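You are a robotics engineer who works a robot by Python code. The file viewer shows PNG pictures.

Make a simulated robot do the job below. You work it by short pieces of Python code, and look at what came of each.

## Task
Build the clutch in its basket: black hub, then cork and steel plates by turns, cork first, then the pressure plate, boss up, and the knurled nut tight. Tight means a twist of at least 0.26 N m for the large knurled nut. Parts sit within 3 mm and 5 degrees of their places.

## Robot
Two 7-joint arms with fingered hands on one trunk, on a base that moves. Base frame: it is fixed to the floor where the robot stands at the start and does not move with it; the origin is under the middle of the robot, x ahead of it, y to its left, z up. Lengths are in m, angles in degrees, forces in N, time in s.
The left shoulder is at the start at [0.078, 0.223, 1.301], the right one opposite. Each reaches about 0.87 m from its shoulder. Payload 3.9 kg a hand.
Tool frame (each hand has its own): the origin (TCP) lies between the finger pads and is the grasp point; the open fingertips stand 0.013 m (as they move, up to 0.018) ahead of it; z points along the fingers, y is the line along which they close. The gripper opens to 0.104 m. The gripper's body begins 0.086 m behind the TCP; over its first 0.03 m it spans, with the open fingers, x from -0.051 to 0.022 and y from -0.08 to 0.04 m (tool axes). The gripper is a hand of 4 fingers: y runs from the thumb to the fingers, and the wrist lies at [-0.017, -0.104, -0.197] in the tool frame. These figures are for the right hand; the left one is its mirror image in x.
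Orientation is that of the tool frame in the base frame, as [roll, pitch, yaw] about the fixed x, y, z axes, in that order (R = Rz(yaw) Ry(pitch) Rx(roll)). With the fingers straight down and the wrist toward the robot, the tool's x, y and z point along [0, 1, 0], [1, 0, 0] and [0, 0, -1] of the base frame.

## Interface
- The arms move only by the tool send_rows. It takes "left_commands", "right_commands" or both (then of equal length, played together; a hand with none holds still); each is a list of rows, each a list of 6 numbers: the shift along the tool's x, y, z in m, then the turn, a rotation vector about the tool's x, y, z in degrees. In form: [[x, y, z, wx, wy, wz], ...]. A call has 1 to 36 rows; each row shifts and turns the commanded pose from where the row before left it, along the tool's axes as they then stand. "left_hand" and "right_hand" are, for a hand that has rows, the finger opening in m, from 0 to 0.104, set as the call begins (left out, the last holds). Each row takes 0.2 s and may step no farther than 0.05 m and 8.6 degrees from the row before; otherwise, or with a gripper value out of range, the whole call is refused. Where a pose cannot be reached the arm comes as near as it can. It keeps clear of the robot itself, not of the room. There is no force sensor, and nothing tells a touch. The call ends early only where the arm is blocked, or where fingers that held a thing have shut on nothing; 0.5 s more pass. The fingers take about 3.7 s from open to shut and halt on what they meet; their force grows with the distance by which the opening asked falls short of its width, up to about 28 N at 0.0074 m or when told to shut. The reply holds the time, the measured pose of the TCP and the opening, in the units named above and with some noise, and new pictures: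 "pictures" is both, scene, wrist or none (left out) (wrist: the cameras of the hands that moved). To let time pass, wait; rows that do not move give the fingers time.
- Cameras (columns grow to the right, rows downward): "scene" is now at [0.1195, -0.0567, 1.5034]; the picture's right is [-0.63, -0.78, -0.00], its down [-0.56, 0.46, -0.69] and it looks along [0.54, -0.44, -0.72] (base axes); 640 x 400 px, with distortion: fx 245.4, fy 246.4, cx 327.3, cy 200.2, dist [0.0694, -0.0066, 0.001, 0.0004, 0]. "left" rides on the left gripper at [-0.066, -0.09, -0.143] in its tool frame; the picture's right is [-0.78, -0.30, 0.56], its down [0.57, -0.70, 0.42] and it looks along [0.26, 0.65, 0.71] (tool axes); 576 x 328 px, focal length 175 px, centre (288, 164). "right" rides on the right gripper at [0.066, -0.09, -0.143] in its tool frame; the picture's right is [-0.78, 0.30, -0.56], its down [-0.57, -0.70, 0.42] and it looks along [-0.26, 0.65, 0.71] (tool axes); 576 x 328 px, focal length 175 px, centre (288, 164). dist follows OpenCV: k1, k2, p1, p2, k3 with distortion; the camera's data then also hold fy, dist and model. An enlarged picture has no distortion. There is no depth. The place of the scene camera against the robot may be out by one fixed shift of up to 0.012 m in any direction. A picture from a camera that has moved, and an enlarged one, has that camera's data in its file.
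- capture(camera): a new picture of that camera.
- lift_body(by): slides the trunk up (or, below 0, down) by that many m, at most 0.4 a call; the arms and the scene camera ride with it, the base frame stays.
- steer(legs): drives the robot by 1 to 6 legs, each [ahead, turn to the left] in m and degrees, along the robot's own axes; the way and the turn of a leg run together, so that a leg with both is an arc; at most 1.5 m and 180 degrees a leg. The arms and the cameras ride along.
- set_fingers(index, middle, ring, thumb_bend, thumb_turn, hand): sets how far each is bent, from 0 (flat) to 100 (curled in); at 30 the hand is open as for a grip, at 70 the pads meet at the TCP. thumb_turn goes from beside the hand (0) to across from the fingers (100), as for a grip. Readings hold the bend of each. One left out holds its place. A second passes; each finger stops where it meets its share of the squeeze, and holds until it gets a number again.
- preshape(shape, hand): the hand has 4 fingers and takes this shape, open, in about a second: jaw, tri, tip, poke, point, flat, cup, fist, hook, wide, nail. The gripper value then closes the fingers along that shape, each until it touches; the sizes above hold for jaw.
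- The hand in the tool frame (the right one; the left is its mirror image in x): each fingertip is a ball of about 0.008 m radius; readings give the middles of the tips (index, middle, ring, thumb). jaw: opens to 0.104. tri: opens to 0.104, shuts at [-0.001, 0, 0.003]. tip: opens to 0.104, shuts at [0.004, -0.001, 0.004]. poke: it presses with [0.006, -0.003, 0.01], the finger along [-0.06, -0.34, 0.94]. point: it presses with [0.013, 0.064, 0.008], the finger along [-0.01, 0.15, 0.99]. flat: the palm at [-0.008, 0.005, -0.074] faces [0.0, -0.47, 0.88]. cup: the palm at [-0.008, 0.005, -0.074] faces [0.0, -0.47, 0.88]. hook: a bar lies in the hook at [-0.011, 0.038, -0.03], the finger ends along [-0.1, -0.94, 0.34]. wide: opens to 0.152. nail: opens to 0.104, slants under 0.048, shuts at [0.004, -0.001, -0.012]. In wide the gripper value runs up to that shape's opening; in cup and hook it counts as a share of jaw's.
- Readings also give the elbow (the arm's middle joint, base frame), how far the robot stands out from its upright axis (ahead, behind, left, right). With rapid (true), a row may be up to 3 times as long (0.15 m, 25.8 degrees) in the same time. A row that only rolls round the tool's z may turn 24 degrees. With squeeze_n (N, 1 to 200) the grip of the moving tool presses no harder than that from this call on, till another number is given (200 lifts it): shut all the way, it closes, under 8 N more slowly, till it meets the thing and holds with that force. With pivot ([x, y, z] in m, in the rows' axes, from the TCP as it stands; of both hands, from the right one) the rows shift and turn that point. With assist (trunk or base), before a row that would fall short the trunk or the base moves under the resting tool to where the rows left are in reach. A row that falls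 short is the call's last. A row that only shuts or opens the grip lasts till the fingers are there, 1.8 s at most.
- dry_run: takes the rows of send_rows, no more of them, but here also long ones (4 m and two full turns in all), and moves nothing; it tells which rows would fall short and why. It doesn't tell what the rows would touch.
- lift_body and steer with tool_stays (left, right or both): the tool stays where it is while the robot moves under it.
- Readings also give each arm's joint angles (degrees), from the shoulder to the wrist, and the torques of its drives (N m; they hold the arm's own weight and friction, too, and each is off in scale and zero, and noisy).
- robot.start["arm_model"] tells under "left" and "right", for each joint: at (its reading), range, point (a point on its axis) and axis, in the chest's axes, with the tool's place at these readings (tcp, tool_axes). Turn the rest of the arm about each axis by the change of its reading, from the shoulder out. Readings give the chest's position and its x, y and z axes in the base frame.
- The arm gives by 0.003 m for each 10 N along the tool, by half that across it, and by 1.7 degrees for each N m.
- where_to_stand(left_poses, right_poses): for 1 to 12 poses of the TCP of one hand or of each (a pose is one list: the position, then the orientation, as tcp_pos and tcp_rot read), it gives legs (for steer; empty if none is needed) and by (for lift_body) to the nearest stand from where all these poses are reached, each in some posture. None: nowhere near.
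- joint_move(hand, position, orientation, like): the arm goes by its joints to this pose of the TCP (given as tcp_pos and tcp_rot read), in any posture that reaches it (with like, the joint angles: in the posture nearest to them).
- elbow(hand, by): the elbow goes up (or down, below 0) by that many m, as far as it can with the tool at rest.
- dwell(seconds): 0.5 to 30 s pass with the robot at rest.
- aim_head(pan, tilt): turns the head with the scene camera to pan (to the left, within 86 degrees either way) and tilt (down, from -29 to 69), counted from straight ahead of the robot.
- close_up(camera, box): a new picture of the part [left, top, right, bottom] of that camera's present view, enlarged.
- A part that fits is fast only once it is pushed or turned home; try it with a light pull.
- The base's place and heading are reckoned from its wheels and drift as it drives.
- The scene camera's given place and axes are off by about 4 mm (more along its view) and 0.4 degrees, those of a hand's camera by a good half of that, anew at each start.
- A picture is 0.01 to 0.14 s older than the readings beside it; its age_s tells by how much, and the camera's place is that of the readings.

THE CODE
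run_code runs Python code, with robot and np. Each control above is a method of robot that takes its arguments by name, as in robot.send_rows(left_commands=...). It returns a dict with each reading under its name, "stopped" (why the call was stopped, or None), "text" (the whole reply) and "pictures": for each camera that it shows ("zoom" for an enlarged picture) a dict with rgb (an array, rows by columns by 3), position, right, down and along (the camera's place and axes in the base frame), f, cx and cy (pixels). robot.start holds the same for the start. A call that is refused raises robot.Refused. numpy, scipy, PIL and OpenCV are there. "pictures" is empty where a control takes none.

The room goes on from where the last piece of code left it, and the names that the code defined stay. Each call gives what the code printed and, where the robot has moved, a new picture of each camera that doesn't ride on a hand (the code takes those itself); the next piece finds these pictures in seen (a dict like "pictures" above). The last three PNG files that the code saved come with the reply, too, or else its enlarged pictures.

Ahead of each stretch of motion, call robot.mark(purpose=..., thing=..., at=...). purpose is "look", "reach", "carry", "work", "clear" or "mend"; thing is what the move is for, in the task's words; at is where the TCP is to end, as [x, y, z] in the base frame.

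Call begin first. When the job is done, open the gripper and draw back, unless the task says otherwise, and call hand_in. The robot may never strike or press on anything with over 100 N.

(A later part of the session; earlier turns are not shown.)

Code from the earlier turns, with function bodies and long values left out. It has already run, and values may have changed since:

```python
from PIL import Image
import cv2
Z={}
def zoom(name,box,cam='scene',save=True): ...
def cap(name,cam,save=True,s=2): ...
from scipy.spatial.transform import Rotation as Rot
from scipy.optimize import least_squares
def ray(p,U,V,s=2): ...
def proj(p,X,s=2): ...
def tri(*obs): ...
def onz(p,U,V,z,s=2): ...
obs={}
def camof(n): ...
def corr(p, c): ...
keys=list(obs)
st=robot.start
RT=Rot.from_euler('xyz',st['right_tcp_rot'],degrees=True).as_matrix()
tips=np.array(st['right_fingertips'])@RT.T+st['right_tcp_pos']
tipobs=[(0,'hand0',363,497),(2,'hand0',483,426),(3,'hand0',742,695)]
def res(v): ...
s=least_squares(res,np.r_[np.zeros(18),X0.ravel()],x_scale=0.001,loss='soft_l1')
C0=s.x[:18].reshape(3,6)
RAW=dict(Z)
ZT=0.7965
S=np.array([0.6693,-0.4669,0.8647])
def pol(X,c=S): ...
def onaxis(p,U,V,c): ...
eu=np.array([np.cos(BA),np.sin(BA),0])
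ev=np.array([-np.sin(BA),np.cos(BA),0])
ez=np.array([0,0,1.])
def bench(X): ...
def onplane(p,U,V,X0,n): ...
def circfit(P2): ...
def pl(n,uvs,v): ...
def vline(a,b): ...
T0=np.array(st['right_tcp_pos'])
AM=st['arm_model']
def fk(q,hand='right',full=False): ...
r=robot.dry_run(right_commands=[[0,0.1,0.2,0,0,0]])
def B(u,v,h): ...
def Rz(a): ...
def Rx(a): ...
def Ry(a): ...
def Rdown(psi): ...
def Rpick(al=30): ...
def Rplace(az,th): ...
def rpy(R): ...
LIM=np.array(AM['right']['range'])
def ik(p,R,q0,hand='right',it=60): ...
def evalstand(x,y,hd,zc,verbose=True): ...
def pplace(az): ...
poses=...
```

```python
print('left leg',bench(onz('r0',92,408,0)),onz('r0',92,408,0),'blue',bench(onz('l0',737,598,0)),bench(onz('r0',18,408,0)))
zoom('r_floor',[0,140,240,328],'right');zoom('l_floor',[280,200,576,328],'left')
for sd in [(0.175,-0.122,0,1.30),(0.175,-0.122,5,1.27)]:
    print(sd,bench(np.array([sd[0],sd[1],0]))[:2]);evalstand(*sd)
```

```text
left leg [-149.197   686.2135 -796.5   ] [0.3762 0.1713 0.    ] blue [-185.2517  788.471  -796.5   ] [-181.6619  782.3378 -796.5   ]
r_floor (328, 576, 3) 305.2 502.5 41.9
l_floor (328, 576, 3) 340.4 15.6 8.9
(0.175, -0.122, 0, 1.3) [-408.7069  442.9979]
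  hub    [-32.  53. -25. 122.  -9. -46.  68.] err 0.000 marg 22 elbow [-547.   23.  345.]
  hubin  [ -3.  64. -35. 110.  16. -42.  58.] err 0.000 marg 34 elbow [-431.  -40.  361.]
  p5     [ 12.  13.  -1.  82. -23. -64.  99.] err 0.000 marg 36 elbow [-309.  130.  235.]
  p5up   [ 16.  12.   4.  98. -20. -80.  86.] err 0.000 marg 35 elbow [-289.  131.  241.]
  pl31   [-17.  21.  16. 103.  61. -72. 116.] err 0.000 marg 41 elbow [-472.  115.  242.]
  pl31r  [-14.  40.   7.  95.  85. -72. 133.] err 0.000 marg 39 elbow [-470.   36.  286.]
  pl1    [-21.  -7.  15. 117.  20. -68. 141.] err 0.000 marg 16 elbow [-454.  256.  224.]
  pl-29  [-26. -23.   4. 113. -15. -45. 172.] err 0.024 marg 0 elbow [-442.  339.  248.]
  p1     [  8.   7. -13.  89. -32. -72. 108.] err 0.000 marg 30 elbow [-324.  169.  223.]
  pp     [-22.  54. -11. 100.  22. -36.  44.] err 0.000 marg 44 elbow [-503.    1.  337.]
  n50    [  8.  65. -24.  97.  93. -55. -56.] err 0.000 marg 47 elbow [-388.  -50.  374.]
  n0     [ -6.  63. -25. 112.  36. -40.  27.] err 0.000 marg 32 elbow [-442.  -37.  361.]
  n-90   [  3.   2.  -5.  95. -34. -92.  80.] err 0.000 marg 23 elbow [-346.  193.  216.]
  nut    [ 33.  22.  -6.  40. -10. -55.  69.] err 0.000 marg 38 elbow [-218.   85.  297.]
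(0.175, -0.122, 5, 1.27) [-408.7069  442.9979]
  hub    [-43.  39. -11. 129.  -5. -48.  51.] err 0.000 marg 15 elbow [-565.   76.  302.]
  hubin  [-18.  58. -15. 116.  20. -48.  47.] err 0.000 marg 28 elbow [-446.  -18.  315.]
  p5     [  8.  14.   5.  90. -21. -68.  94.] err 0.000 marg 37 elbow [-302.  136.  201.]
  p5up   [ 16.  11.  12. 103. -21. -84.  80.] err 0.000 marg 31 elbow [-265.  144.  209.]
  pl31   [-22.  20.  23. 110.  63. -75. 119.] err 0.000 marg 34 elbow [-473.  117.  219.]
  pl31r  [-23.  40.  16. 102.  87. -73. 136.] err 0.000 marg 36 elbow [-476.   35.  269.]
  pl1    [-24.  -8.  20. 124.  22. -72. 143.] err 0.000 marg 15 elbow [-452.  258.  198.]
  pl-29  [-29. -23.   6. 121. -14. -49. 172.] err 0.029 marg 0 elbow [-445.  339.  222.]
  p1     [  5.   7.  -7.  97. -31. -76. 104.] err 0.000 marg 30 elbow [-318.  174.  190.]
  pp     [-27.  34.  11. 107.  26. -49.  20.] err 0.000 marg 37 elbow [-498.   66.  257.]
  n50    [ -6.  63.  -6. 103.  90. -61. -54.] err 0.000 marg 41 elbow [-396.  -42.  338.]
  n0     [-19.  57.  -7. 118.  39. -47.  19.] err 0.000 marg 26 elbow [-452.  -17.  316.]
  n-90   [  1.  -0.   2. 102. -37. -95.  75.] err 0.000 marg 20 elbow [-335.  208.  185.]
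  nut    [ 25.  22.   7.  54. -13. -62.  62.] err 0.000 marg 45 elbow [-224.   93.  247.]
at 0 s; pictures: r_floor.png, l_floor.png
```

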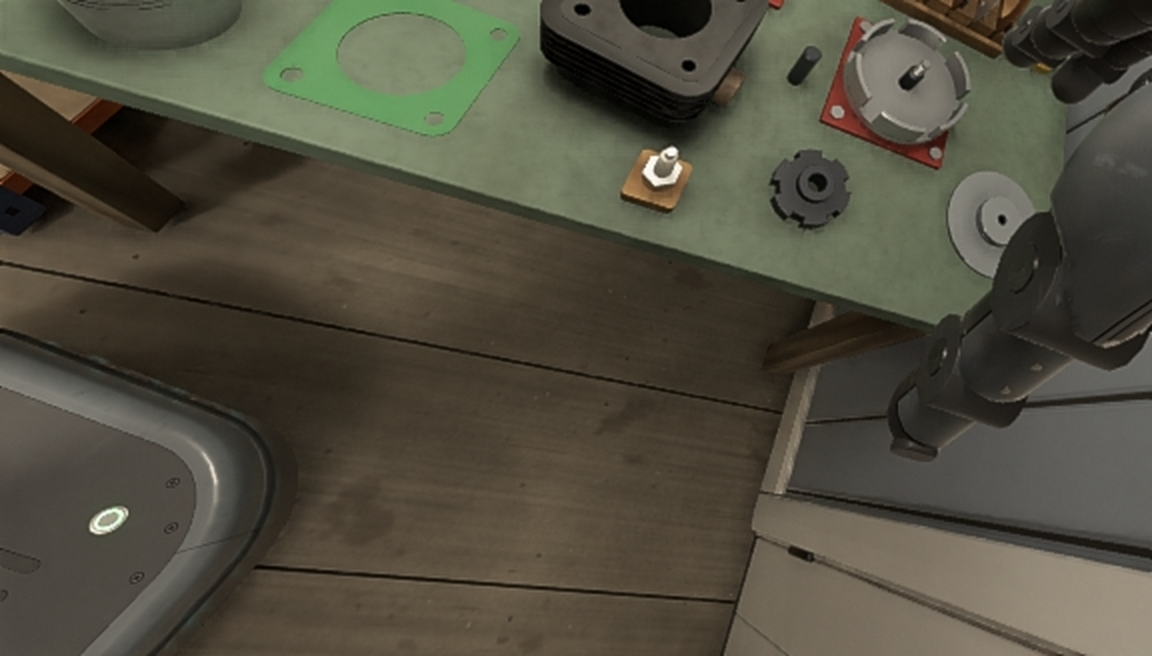

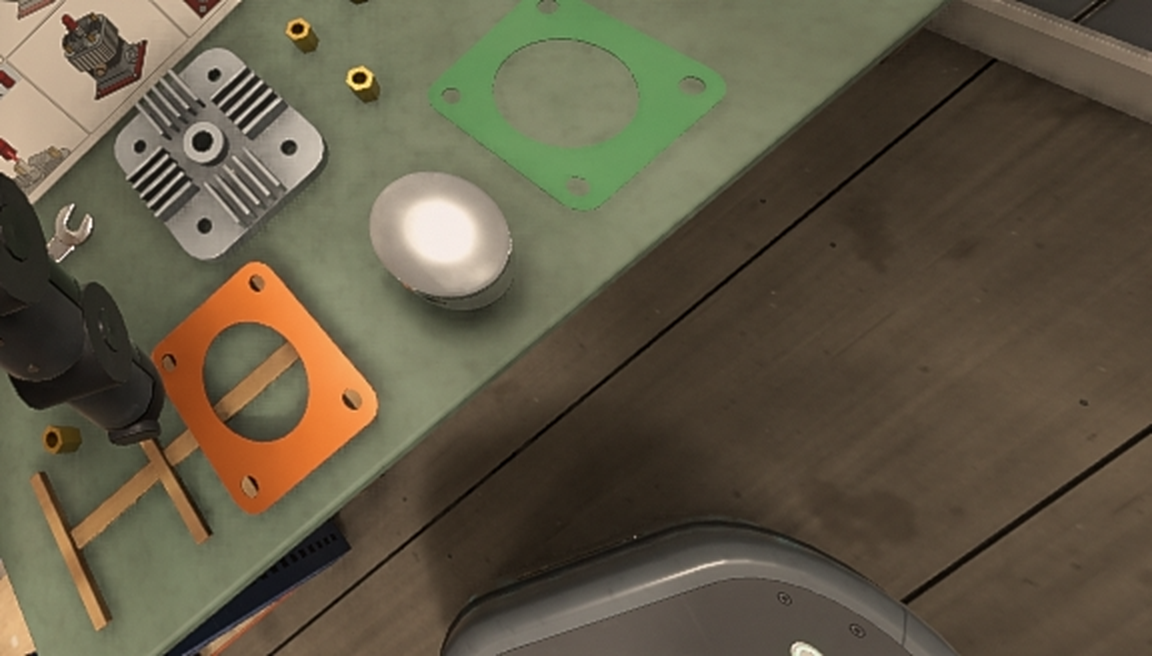

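```python
from scipy.spatial.transform import Slerp
from scipy.ndimage import gaussian_filter1d
last=st
def meas(r=None):
    r=r or last
    return np.array(r['right_tcp_pos']),Rot.from_euler('xyz',r['right_tcp_rot'],degrees=True).as_matrix()
CMD=list(meas())
def show(r):
    p,R=meas(r)
    print('t',r['t'],'stopped',r['stopped'],'tcp',p,'bench',bench(p).round(1),'rot',r['right_tcp_rot'],'gap',r['right_finger_gap'])
    print(' err mm',((p-CMD[0])*1000).round(1),'deg',np.degrees(Rot.from_matrix(R@CMD[1].T).as_rotvec()).round(2),'q',r['right_joint angles'],'tq',r['right_joint torques'])
    print(' tips',(np.array(r['right_fingertips'])*1000).round(1).tolist(),'bend',r['right_bend'],'elbow',bench(np.array(r['right_elbow'])).round(0),'chest',r['chest position'])
def plan(wps,v=0.03,w=7.0,blend=0.6,ease=True,start=None):
    # wps: (pos,R[,v]) ; smooth path, corners rounded over about `blend` rows
    p0,R0=start or CMD
    Ps=[p0];Rs=[R0];T=[0]
    for wp in wps:
        vv=wp[2] if len(wp)>2 else v
        d=max(np.linalg.norm(wp[0]-Ps[-1])/vv,np.degrees(Rot.from_matrix(wp[1]@Rs[-1].T).magnitude())/w,0.05)
        Ps.append(np.array(wp[0]));Rs.append(wp[1]);T.append(T[-1]+d)
    Ps=np.array(Ps);Q=Rot.from_matrix(np.array(Rs)).as_quat()
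    for i in range(1,len(Q)):
        if Q[i]@Q[i-1]<0: Q[i]*=-1
    pad=1.5*blend if ease else 0
    tt=np.arange(-4,T[-1]+4,0.02)
    Y=np.array([np.interp(tt,T,c) for c in np.c_[Ps,Q].T]).T
    if blend>0: Y=gaussian_filter1d(Y,blend/0.02,axis=0,mode='nearest')
    n=int(np.ceil(T[-1]+2*pad-1e-6));ts=np.linspace(-pad,T[-1]+pad,n+1)[1:]
    Y=np.array([np.interp(ts,tt,c) for c in Y.T]).T;Y[-1]=np.r_[Ps[-1],Q[-1]]
    return [(y[:3],Rot.from_quat(y[3:]).as_matrix()) for y in Y]
def torows(path,start=None):
    p,R=start or CMD;rows=[]
    for p2,R2 in path:
        rows.append([float(a) for a in np.r_[R.T@(p2-p),np.degrees(Rot.from_matrix(R.T@R2).as_rotvec())]]);p,R=p2,R2
    return rows
def run(path,quiet=False,**kw):
    global last
    r=robot.send_rows(right_commands=torows(path),**kw);last=r
    CMD[:]=path[-1]
    if not quiet or r['stopped']: show(r)
    if r['stopped']: print(r['text']);CMD[:]=meas(r)
    return r
def go(wps,v=0.03,w=7.0,blend=0.6,ease=True,**kw): return run(plan(wps,v,w,blend,ease),**kw)
def dry(wps,**kw): 
    path=plan(wps,**kw);print(len(path),'rows:',robot.dry_run(right_commands=torows(path))['text'])
robot.mark(purpose='reach',thing='black hub',at=[0.536,-0.445,0.822])
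go([(np.array([0.34,-0.35,0.97]),Rdown(-25))])
last=robot.steer(legs=[[0.05,-50],[0.13,0],[0.05,50]]);print(last['text']);CMD[:]=meas()
```

```text
t 2.8 stopped None tcp [ 0.3711 -0.4002  1.0605] bench [-276.9  129.2  264. ] rot [-180.0, -0.2, 83.5] gap 0.1039
 err mm [ 31.1 -50.2  90.5] deg [ 0.2  -0.03  6.1 ] q [10.4, -11.7, 36.2, 143.9, 2.7, -112.3, -28.1] tq [7.74, 2.11, -2.14, 3.26, -0.22, 0.59, 0.07]
 tips [[11.5, 59.7, 3.5], [-11.4, 60.1, 3.9], [-35.3, 59.4, -0.3], [0.8, -60.0, 1.1]] bend [30.0, 30.0, 30.0, 30.0, 98.0] elbow [-452.  395.  224.] chest [0.0003, -0.0015, 1.3005]
t: 8.8
left_tcp_pos: [0.6105, -0.1561, 1.0875]
left_tcp_rot: [-179.9, -0.1, 89.6]
left_finger_gap: 0.1036
left_shape: jaw
left_bend: [30.0, 30.0, 30.0, 30.0, 98.0]
left_fingertips: [[-0.0116, 0.0592, 0.0029], [0.0113, 0.0611, 0.0039], [0.035, 0.0602, 0.0002], [-0.0006, -0.0607, 0.0007]]
left_joint angles: [22.6, 5.3, -48.0, 127.3, -10.7, -115.1, 49.5]
left_joint torques: [11.38, -6.04, 2.35, 6.25, -0.94, 0.68, -0.01]
left_elbow: [0.3789, 0.0703, 1.0382]
right_tcp_pos: [0.5399, -0.5487, 1.0618]
right_tcp_rot: [-179.8, 0.0, 83.1]
right_finger_gap: 0.1039
right_shape: jaw
right_bend: [30.0, 30.0, 30.0, 30.0, 98.0]
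right_fingertips: [[0.0115, 0.0597, 0.0035], [-0.0114, 0.0601, 0.0039], [-0.0353, 0.0594, -0.0003], [0.0008, -0.06, 0.0011]]
right_joint angles: [11.1, -12.1, 36.6, 143.6, 2.0, -112.5, -28.8]
right_joint torques: [7.07, 1.58, -1.63, 3.24, -0.16, 0.71, 0.04]
right_elbow: [0.3188, -0.3238, 1.0237]
trunk travel left (down, up): [-0.753, 0.187]
robot x, y, heading: [0.1743, -0.1468, -0.5]
stands out: [0.515, 0.235, 0.298, 0.455]
chest position: [0.1742, -0.147, 1.2992]
chest axes: [[1.0, -0.0077, -0.0002], [0.0077, 1.0, 0.0], [0.0002, 0.0, 1.0]]
head pan, tilt: [-39.1, 46.2]
at 9 s; pictures: scene
```

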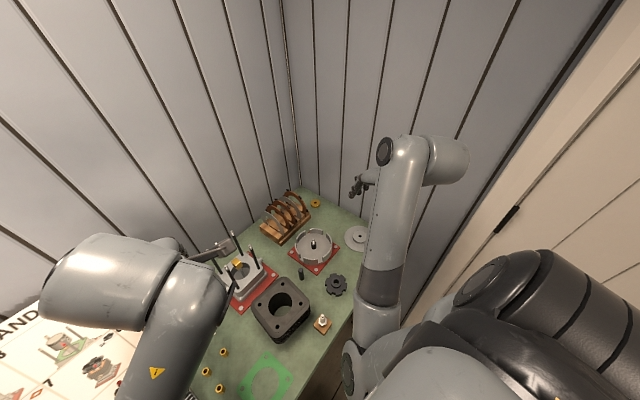

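```python
CAL={'scene':C0[0].copy(),'right':C0[1].copy(),'left':C0[2].copy()}
CAMOF={n:['scene','right','left'][camof(n)] for n in Z}
def look(name,cam,X,rad,save=True):
    p=robot.capture(camera=cam)['pictures'][cam];pc=corr(p,CAL[cam])
    d=X-pc['position'];d/=np.linalg.norm(d);a=np.cross(d,pc['down']);a/=np.linalg.norm(a);b=np.cross(d,a)
    t=np.linspace(0,2*np.pi,24);uv=proj(pc,X+rad*(np.outer(np.cos(t),a)+np.outer(np.sin(t),b)),1)
    h,w=p['rgb'].shape[:2]
    box=[int(max(0,uv[:,0].min())),int(max(0,uv[:,1].min())),int(min(w,uv[:,0].max()+1)),int(min(h,uv[:,1].max()+1))]
    z=robot.close_up(camera=cam,box=box)['pictures']['zoom']
    RAW[name]=z;Z[name]=corr(z,CAL[cam]);CAMOF[name]=cam
    if save: big(name).save(name+'.png')
    return Z[name]
def big(name):
    a=Z[name]['rgb'];return Image.fromarray(a).resize((a.shape[1]*2,a.shape[0]*2),Image.LANCZOS)
def over(name,curves,out=None,gain=1.0,col=(0,255,0)):
    im=np.clip(np.array(big(name)).astype(float)*gain,0,255).astype(np.uint8)
    for c in curves:
        for u,v in proj(name,c):
            if abs(u)<5000 and abs(v)<5000: cv2.circle(im,(int(round((u-.5)*16)),int(round((v-.5)*16))),16,col,-1,cv2.LINE_AA,4)
    Image.fromarray(im).save((out or name)+'.png')
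print(robot.capture(camera='right').keys())
for c in('scene','right','left'): look('A_'+c,c,B(-45,20,25),0.115)
```

```text
dict_keys(['stopped', 'text', 'taken', 'pictures'])
at 9 s; pictures: A_scene.png, A_right.png, A_left.png
```

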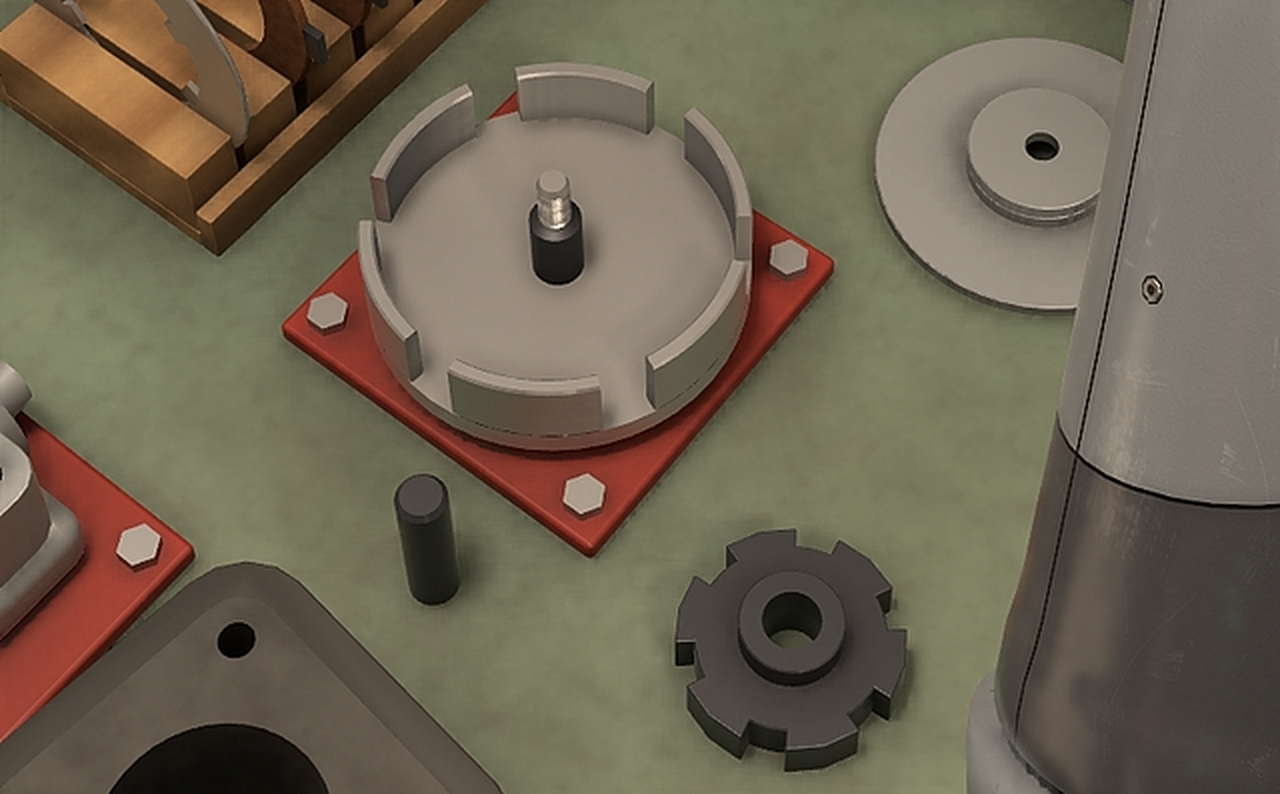

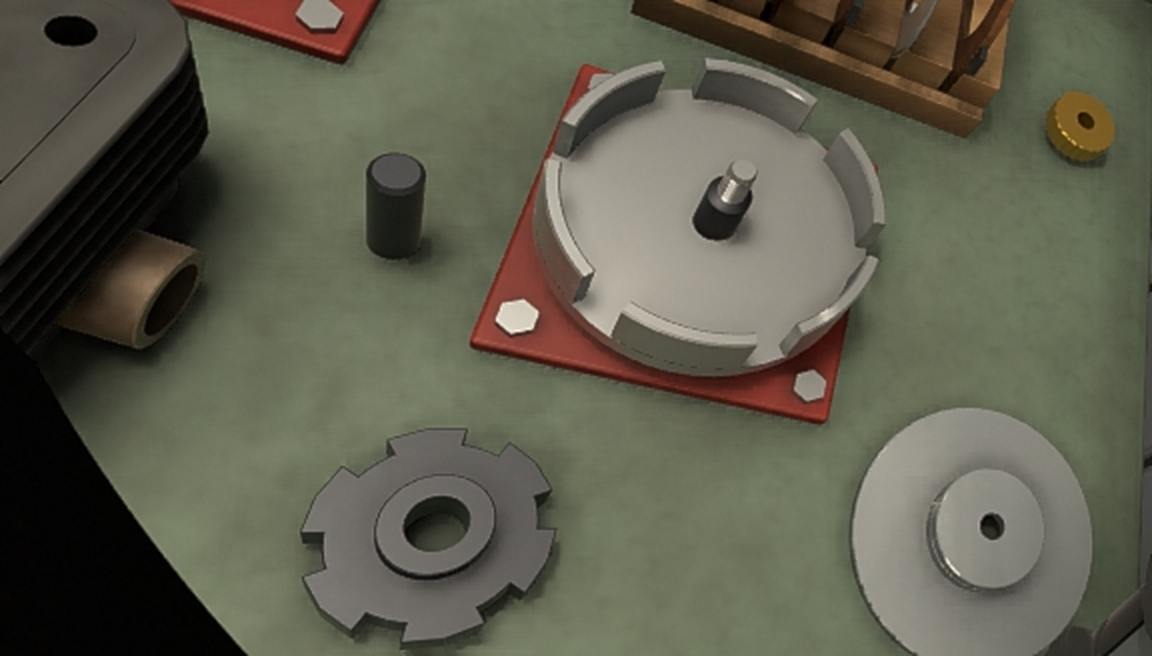

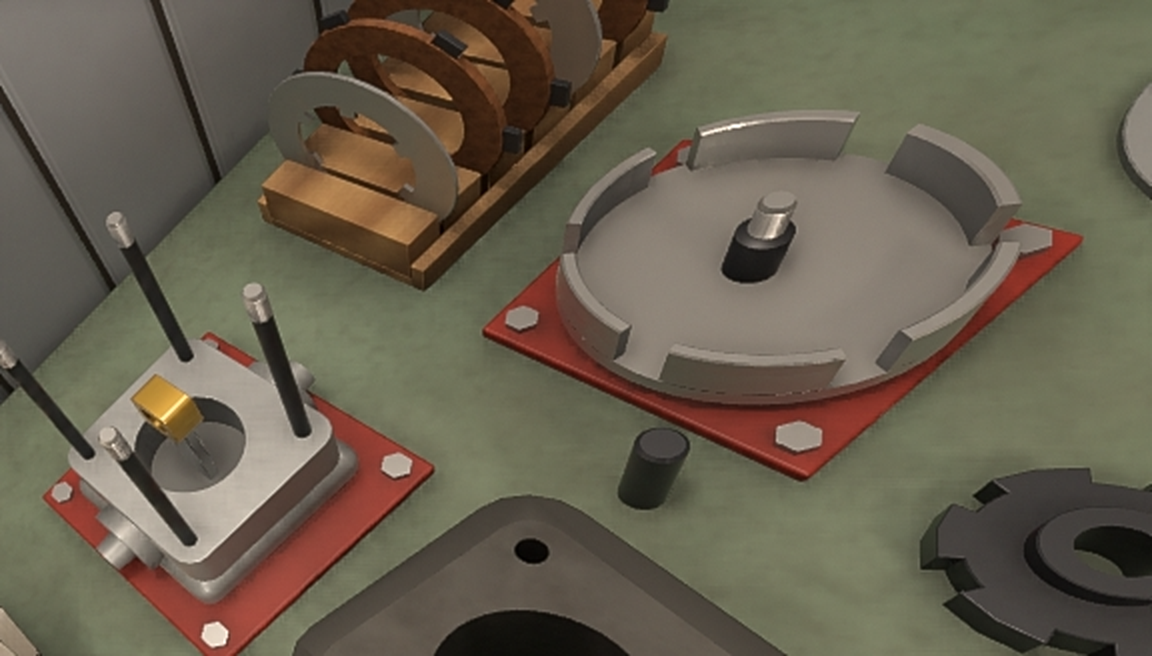

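```python
def addobs(name,d):
    for k,uv in d.items(): obs.setdefault(k,[]).append((name,)+tuple(uv))
addobs('A_scene',dict(stud=(552.7,183),boltF=(584,494),boltR=(789,257),boltL=(327.5,310.5),pin=(420.5,496),rackcorner=(218,256),redF=(591,558),hub=(792,619),pp=(1041.5,146.5),c1=(236.5,640),bolt4=(138.5,544.5)))
addobs('A_right',dict(stud=(742,171),boltF=(517,316.5),boltR=(810,385),pin=(396,172),hub=(436.5,523.5),pp=(992,525.5),c1=(71,30.5),bolt4=(319,13),nut=(1086,120.5)))
addobs('A_left',dict(stud=(779,202),boltF=(799,436),boltL=(521.5,317.5),pin=(662,445),rackcorner=(423,291),redF=(806,481),c1=(532,551),bolt4=(396.5,465)))
addobs('rack0',dict(nut=(851,312)));addobs('r_basket0',dict(bolt4=(188,27)));addobs('r_mid0',dict(bolt4=(1036,284)))
obs['tab2far']=[('rack0',322,243),('r_rack0',616,107),('l_rack0',327,30)]
obs['tab5top']=[('rack0',681,185),('r_rack0',815,372)]
obs['rk']=[('rack0',197,527),('r_rack0',373,148),('l_rack0',172,455),('A_left',262,186)]
OLD=[n for n in RAW if not n.startswith('A_')]
CI={'scene':0,'right':1,'left':2}
def shiftcam(p,T):
    q=dict(p);R=Rz(np.degrees(T[2]));c=np.array([0.67,-0.47,0]);q['position']=R@(p['position']-c)+c+[T[0],T[1],0]
    for k in('right','down','along'): q[k]=R@p[k]
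    return q
def BAfit(verbose=True):
    global PTS,Told
    keys=list(obs);X0=np.array([tri(*obs[k])[0] for k in keys])
    names=sorted({o[0] for k in keys for o in obs[k]})
    grp=sorted({(CAMOF[n],tuple(np.round(RAW[n]['position'],2))) for n in names})
    gi={n:grp.index((CAMOF[n],tuple(np.round(RAW[n]['position'],2)))) for n in names};ng=len(grp)
    byname={n:[(keys.index(k),o[1],o[2]) for k in keys for o in obs[k] if o[0]==n] for n in names}
    def cam(n,C,T,N):
        p=corr(RAW[n],C[CI[CAMOF[n]]]+(N[gi[n]] if n in gi else 0))
        return shiftcam(p,T) if n in OLD else p
    def res(v):
        C=v[:18].reshape(3,6);T=v[18:21];N=v[21:21+6*ng].reshape(-1,6);X=v[21+6*ng:].reshape(-1,3);r=[]
        for n in names:
            a=np.array(byname[n]);r+=list(((proj(cam(n,C,T,N),X[a[:,0].astype(int)])-a[:,1:])/1.2).ravel())
        for i,n,U,V in tipobs: r+=list((proj(corr(RAW[n],C[0]),tips[i])[0]-[U,V])/6)
        r+=list(C[0,:3]/0.007)+list(C[0,3:]/np.radians(.3))
        for i in(1,2): r+=list(C[i,:3]/0.0015)+list(C[i,3:]/np.radians(.17))
        r+=list((N[:,:3]/0.0003).ravel())+list((N[:,3:]/np.radians(.04)).ravel())
        g=[X[keys.index(k)][2] for k in('g1','g2','g3','g4')]
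        r+=list((g-np.mean(g))/0.0003)
        r+=[(X[keys.index(k)][2]-np.mean(g)+0.0005)/0.001 for k in('rackcorner','redF')]
        b=[X[keys.index(k)][2] for k in('boltF','boltL','boltR')];r+=list((b-np.mean(b))/0.0002)
        return np.array(r)
    s=least_squares(res,np.r_[np.ravel([CAL[c] for c in CI]),np.zeros(3+6*ng),X0.ravel()],x_scale=0.001,loss='soft_l1',max_nfev=40)
    v=s.x;C=v[:18].reshape(3,6);Told=v[18:21];N=v[21:21+6*ng].reshape(-1,6)
    for c in CI: CAL[c]=C[CI[c]].copy()
    for n in RAW: Z[n]=cam(n,C,Told,N)
    PTS=dict(zip(keys,v[21+6*ng:].reshape(-1,3)))
    print(np.c_[C[:,:3]*1000,np.degrees(C[:,3:])].round(2),'T',Told[:2]*1000,np.degrees(Told[2]),'rms',np.sqrt(np.mean(s.fun**2)))
    if verbose:
        for g,n in zip(grp,N): print(g[0],(n[:3]*1000).round(2),np.degrees(n[3:]).round(2))
        for k in keys: print(k,PTS[k],end='; ')
BAfit()
```

```text
[[-0.73 -8.13  8.76  0.14  0.3   0.29]
 [-1.    1.29 -1.19 -0.13 -0.07 -0.01]
 [ 0.68 -0.58 -0.35 -0.22 -0.04 -0.02]] T [1.9041 3.5562] 0.35417272292776164 rms 0.48048938657067003
left [-0.07  0.31  0.14] [-0.06 -0.03  0.02]
left [ 0.1  -0.39 -0.16] [ 0.03  0.03 -0.02]
right [0.15 0.08 0.06] [-0.01  0.02  0.  ]
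right [-0.2  -0.04 -0.1 ] [ 0.01 -0.02 -0.  ]
scene [ 0.02 -0.03  0.04] [ 0.01  0.01 -0.  ]
scene [-0.06  0.01 -0.03] [-0.   -0.02  0.  ]
stud [ 0.6694 -0.4631  0.8653]; boltF [ 0.6086 -0.4247  0.8099]; boltR [ 0.6313 -0.5248  0.8099]; boltL [ 0.7088 -0.402   0.81  ]; pin [ 0.6194 -0.3774  0.8494]; rackcorner [ 0.7554 -0.3899  0.7981]; redF [ 0.5959 -0.4172  0.7989]; hub [ 0.5357 -0.4416  0.8223]; pp [ 0.6081 -0.6142  0.8142]; c1 [ 0.6008 -0.3102  0.8831]; c2 [ 0.5296 -0.3172  0.8835]; c3 [ 0.5225 -0.2462  0.8832]; c4 [ 0.5937 -0.2391  0.8831]; g1 [ 0.5133 -0.1962  0.799 ]; g2 [ 0.444  -0.2127  0.799 ]; g3 [ 0.4271 -0.1431  0.7989]; g4 [ 0.4967 -0.1266  0.7989]; n1 [ 0.583  -0.1252  0.8219]; n2 [ 0.5728 -0.0812  0.8223]; n3 [ 0.5237 -0.0923  0.822 ]; plug [ 0.4779 -0.3439  0.8694]; bolt4 [ 0.6788 -0.316   0.8099]; nut [ 0.8284 -0.5933  0.8146]; tab2far [ 0.8464 -0.421   0.9131]; tab5top [ 0.8072 -0.5171  0.9119]; rk [ 0.8486 -0.3684  0.8355];
at 9 s; pictures: none, as the robot has not moved
```

```python
S=PTS['stud'].copy();ZT=0.7983;BA=np.radians(12.77)
eu=np.array([np.cos(BA),np.sin(BA),0]); ev=np.array([-np.sin(BA),np.cos(BA),0])
def arc(r,a0,a1,h,step=2.0):
    a=np.radians(np.linspace(a0,a1,max(3,int(abs(a1-a0)*np.pi/180*r/step)+1)));return np.c_[r*np.cos(a),r*np.sin(a),np.full(len(a),h)]
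def seg(a,b,step=1.5):
    a=np.array(a,float);b=np.array(b,float);return a+np.outer(np.linspace(0,1,max(2,int(np.linalg.norm(b-a)/step)+1)),b-a)
def RB(): return np.c_[eu,ev,ez]
def place(cs,p,R): return [p+c@R.T/1000 for c in cs]
BK=dict(Ri=55,Ro=58.5,h0=24,h1=45,ph=30.5,hw=8.3)
def basket():
    k=BK;cs=[]
    for i in range(6):
        a0=k['ph']+60*i+k['hw'];a1=a0+60-2*k['hw']
        for r in(k['Ri'],k['Ro']):
            c=arc(r,a0,a1,k['h1']);c0=arc(r,a0,a1,k['h0'],4);cs+=[c,c0,seg(c[0],c0[0],3),seg(c[-1],c0[-1],3)]
    cs+=[arc(8,0,360,k['h0']),arc(8,0,360,47.5),arc(5,0,360,65.5)]
    return place(cs,B(0,0,0),RB())
def hubm(h1=13.5,h2=24):
    cs=[arc(15,0,360,h2),arc(8.3,0,360,h2),arc(15,0,360,h1,4)]
    for i in range(6):
        cs+=[arc(32.5,60*i+11.2,60*i+48.8,h1),arc(27.5,60*i-11.2,60*i+11.2,h1),arc(32.5,60*i+11.2,60*i+48.8,0,4)]
        cs+=[seg(arc(27.5,a,a,h1)[0],arc(32.5,a,a,h1)[0]) for a in(60*i-11.2,60*i+11.2)]
    return cs
look('B_s','scene',B(0,0,35),0.06);over('B_s',basket())
look('B_r','right',B(0,0,35),0.06);over('B_r',basket())
H=PTS['hub'].copy();H[2]=ZT
look('B_h','scene',H+ez*.012,0.04);over('B_h',place(hubm(),H,RB()@Rz(-8)),gain=1.8)
```

```text
at 9 s; pictures: B_s.png, B_r.png, B_h.png
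```

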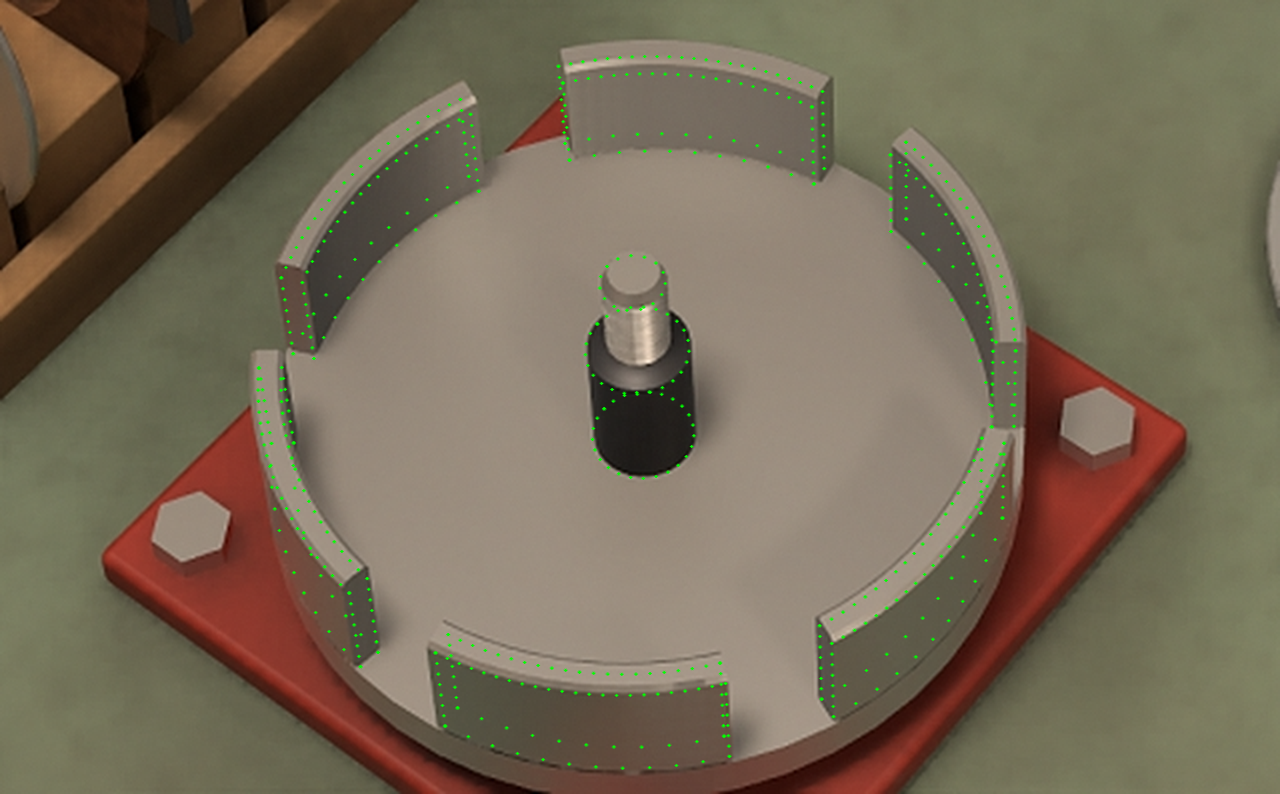

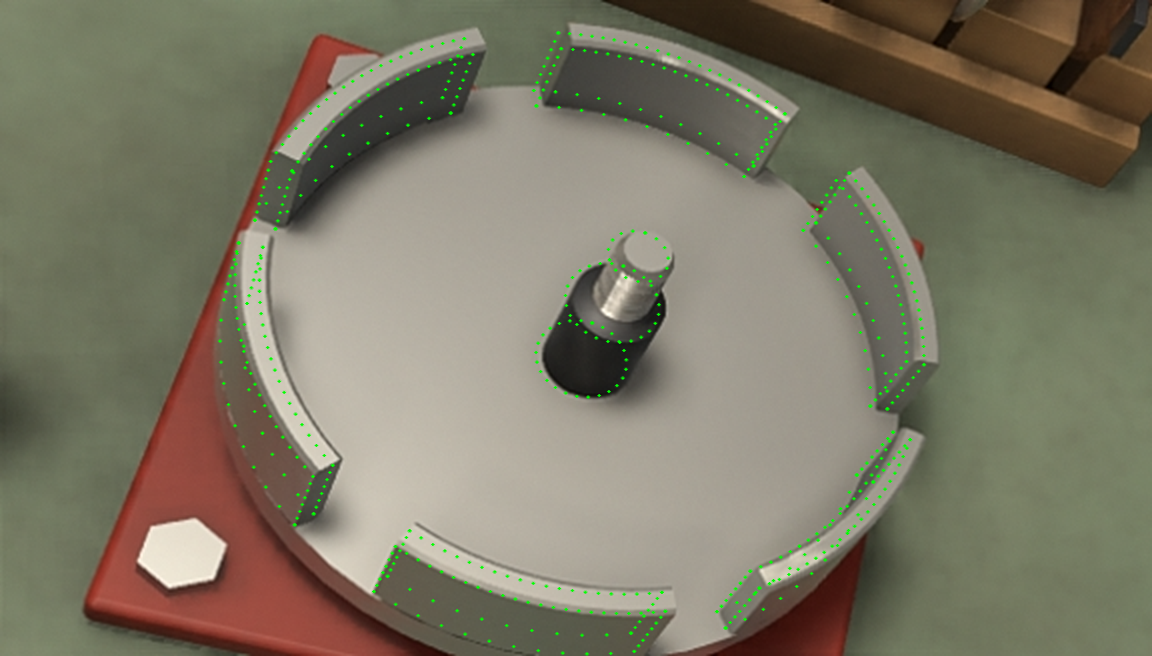

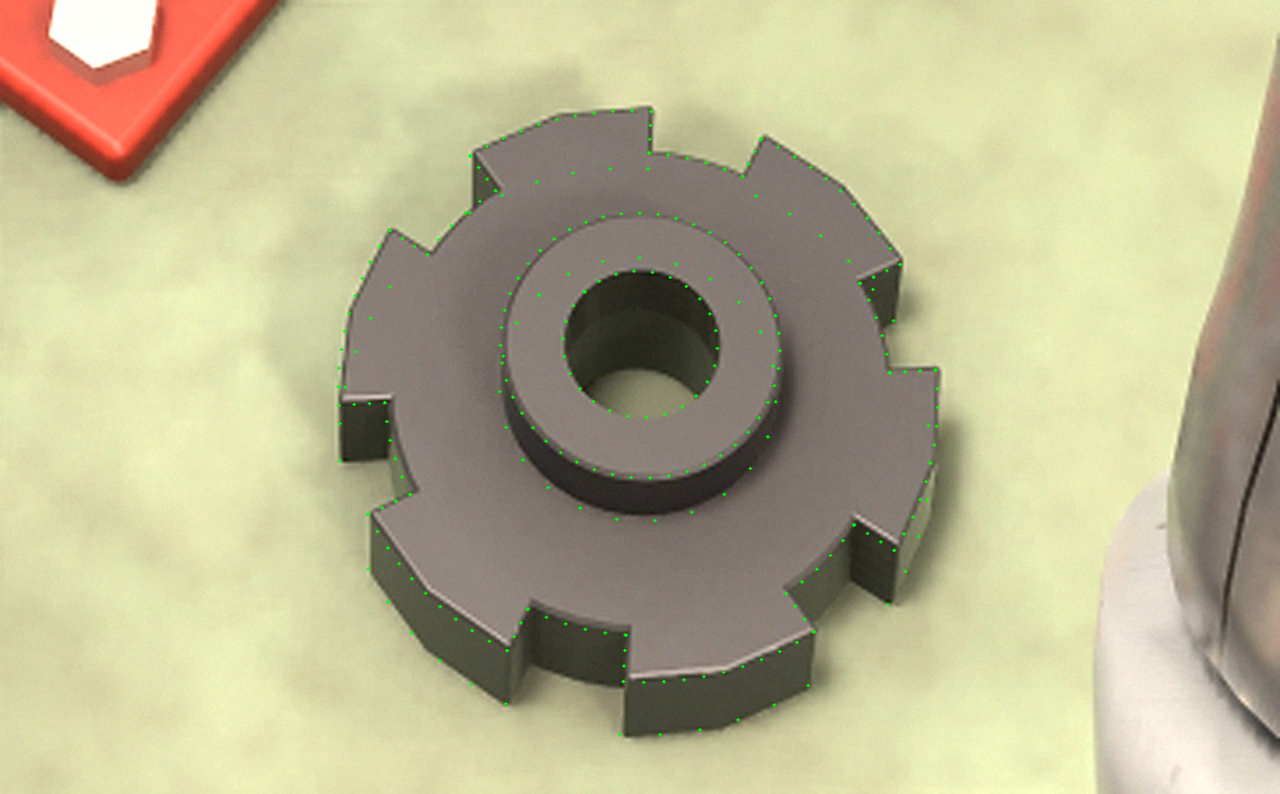

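```python
BK.update(Ri=55.2,Ro=59.3,h1=48,ph=30.1,hw=8.4)
def run(path,quiet=False,check=True,**kw):
    global last
    rows=torows(path)
    if check and 'assist' not in kw:
        t=robot.dry_run(right_commands=rows)['text']
        if not t.startswith('every row is in reach'): raise Exception(t)
    r=robot.send_rows(right_commands=rows,**kw);last=r
    CMD[:]=path[-1]
    extra=[l for l in r['text'].split('\n') if not l.startswith(('t:','left_','right_','trunk travel','robot x','stands out','chest ','head pan'))]
    if extra: print('EXTRA',extra)
    if not quiet or r['stopped']: show(r)
    if r['stopped'] or np.linalg.norm(meas(r)[0]-CMD[0])>0.008:
        CMD[:]=meas(r);raise Exception('stopped or short: %s'%r['stopped'])
    return r
robot.mark(purpose='reach',thing='black hub',at=list(H+ez*0.015))
last=robot.preshape(shape='tri',hand='right');show(last)
Rh=Rdown(-8)
go([(H+ez*0.09,Rh),(H+ez*0.05,Rh,0.02)],right_hand=0.078)
cap('r1','right');look('C_s','scene',H+ez*.04,0.08);look('C_r','right',H+ez*.03,0.06)
```

```text
t 9.7 stopped None tcp [ 0.5394 -0.549   1.0618] bench [-145.8  -55.1  263.5] rot [-179.8, 0.0, 83.1] gap 0.104
 err mm [-0.5 -0.3  0. ] deg [0. 0. 0.] q [11.1, -12.1, 36.6, 143.6, 2.0, -112.5, -28.8] tq [7.33, 1.94, -2.18, 3.21, -0.22, 0.62, 0.08]
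 tips [[11.5, 59.7, 3.5], [-11.4, 60.1, 3.9], [-30.3, -7.3, -49.6], [0.8, -60.0, 1.1]] bend [30.0, 30.0, 92.0, 30.0, 98.0] elbow [-311.  213.  225.] chest [0.1739, -0.1472, 1.2992]
Traceback (most recent call last):
  File "code20", line 19, in <module>
    go([(H+ez*0.09,Rh),(H+ez*0.05,Rh,0.02)],right_hand=0.078)
    ~~^^^^^^^^^^^^^^^^^^^^^^^^^^^^^^^^^^^^^^^^^^^^^^^^^^^^^^^
  File "code16", line 43, in go
    def go(wps,v=0.03,w=7.0,blend=0.6,ease=True,**kw): return run(plan(wps,v,w,blend,ease),**kw)
                                                              ~~~^^^^^^^^^^^^^^^^^^^^^^^^^^^^^^^
  File "code20", line 7, in run
    if not t.startswith('every row is in reach'): raise Exception(t)
                                                  ^^^^^^^^^^^^^^^^^^
Exception: right hand would fall short: row 1, 2, 3, 4, 5, 6, 7, 8, 9 (row 1: the arm would meet the robot's body; short by 0.007 m and 0.0 degrees; another posture of the arm reaches the last pose; with assist the robot looks for a place from which the rows are in reach)
right fingertips at the last pose, as now bent (base frame): [[0.594, -0.425, 0.845], [0.597, -0.448, 0.844], [0.531, -0.473, 0.897], [0.476, -0.447, 0.847]]
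at 10 s; pictures: scene
```

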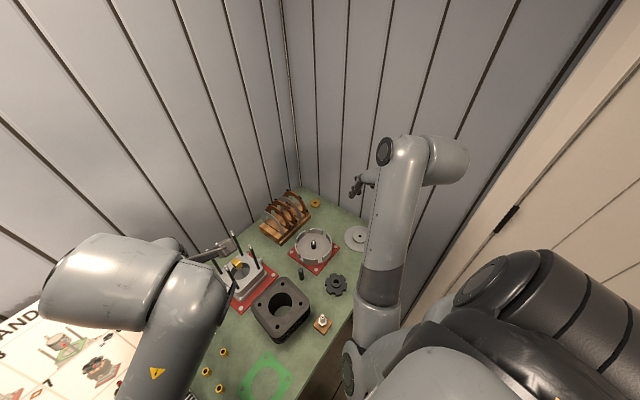

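```python
def chest(r=None):
    r=r or last;return np.array(r['chest position']),np.array(r['chest axes']).T
c,Rc=chest()
tgt=H+ez*0.09
q0=np.array(last['right_joint angles'])
q1,e,Ps=ik(Rc.T@(tgt-c),Rc.T@Rh,[-32,53,-10,125,10,-50,40]);print(q1,e,bench(Rc@Ps[3]+c))
for t in np.linspace(0,1,6):
    p,R=fk(q0+(q1-q0)*t);print(bench(Rc@p+c).round(0),rpy(Rc@R).round(0))
for via in [CMD[0]+[0.04,0,-0.04],CMD[0]+[0.06,0.02,-0.1],CMD[0]+[0.03,0.05,0]]:
    dry([(via,CMD[1]),(tgt,Rh),(H+ez*0.015,Rh)])
```

```text
[-28.8771  79.7495 -27.8777 133.7294  -0.9717 -38.6683  71.8633] 1.4965535193039274e-12 [-516.0907  -74.5759  443.4425]
[-144.  -55.  262.] [-180.   -0.   83.]
[-101. -107.  317.] [169.  10.  73.]
[ -45. -102.  338.] [159.  15.  72.]
[ -7. -54. 297.] [156.  15.  80.]
[-25.   6. 200.] [164.  10.  90.]
[-126.   50.   90.] [-180.    0.   95.]
13 rows: every row is in reach
right fingertips at the last pose, as now bent (base frame): [[0.594, -0.425, 0.81], [0.597, -0.448, 0.809], [0.531, -0.473, 0.862], [0.477, -0.447, 0.812]]
13 rows: every row is in reach
right fingertips at the last pose, as now bent (base frame): [[0.594, -0.425, 0.81], [0.597, -0.448, 0.809], [0.531, -0.473, 0.862], [0.477, -0.447, 0.812]]
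13 rows: right hand would fall short: row 2, 3, 4, 5, 6, 7, 8, 9, 10 (row 2: the arm would meet the robot's body; short by 0.021 m and 0.0 degrees; another posture of the arm reaches the last pose; with assist the robot looks for a place from which the rows are in reach)
right fingertips at the last pose, as now bent (base frame): [[0.594, -0.425, 0.81], [0.597, -0.448, 0.809], [0.531, -0.473, 0.862], [0.477, -0.447, 0.812]]
at 10 s; pictures: scene
```

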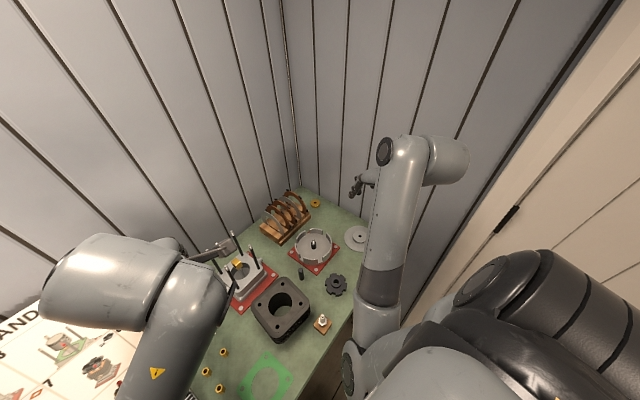

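```python
go([(CMD[0]+[0.04,0,-0.04],CMD[1]),(H+ez*0.09,Rh),(H+ez*0.045,Rh,0.02)],right_hand=0.078)
cap('r1','right');look('C_s','scene',H+ez*.04,0.08);look('C_r','right',H+ez*.03,0.06)
```

```text
EXTRA ["right joints allow a turn about the tool's z of: [20.0, -280.0]"]
t 12.6 stopped None tcp [ 0.5339 -0.4428  0.8428] bench [-127.7   49.7   44.5] rot [180.0, -0.1, 94.6] gap 0.0761
 err mm [-1.8 -1.2 -0.5] deg [ 0.1   0.01 -0.17] q [-35.0, 12.7, -6.5, 128.2, 11.2, -55.9, -2.2] tq [0.96, 0.41, 1.27, 5.02, -0.89, 0.83, 0.06]
 tips [[10.9, 45.9, 4.5], [-10.9, 47.2, 4.4], [-29.9, -7.4, -54.6], [0.4, -47.2, 3.0]] bend [40.0, 40.0, 95.0, 41.0, 99.0] elbow [-557.  173.  254.] chest [0.1739, -0.1472, 1.2997]
r1 {'position': array([ 0.4398, -0.3847,  0.9874]), 'right': array([ 0.3584, -0.7507,  0.555 ]), 'down': array([-0.6541, -0.6261, -0.4245]), 'along': array([ 0.6662, -0.2108, -0.7154]), 'f': 174.9, 'cx': 288.0, 'cy': 164.0, 'age_s': 0.117}
at 13 s; pictures: scene, r1.png, C_s.png, C_r.png
```

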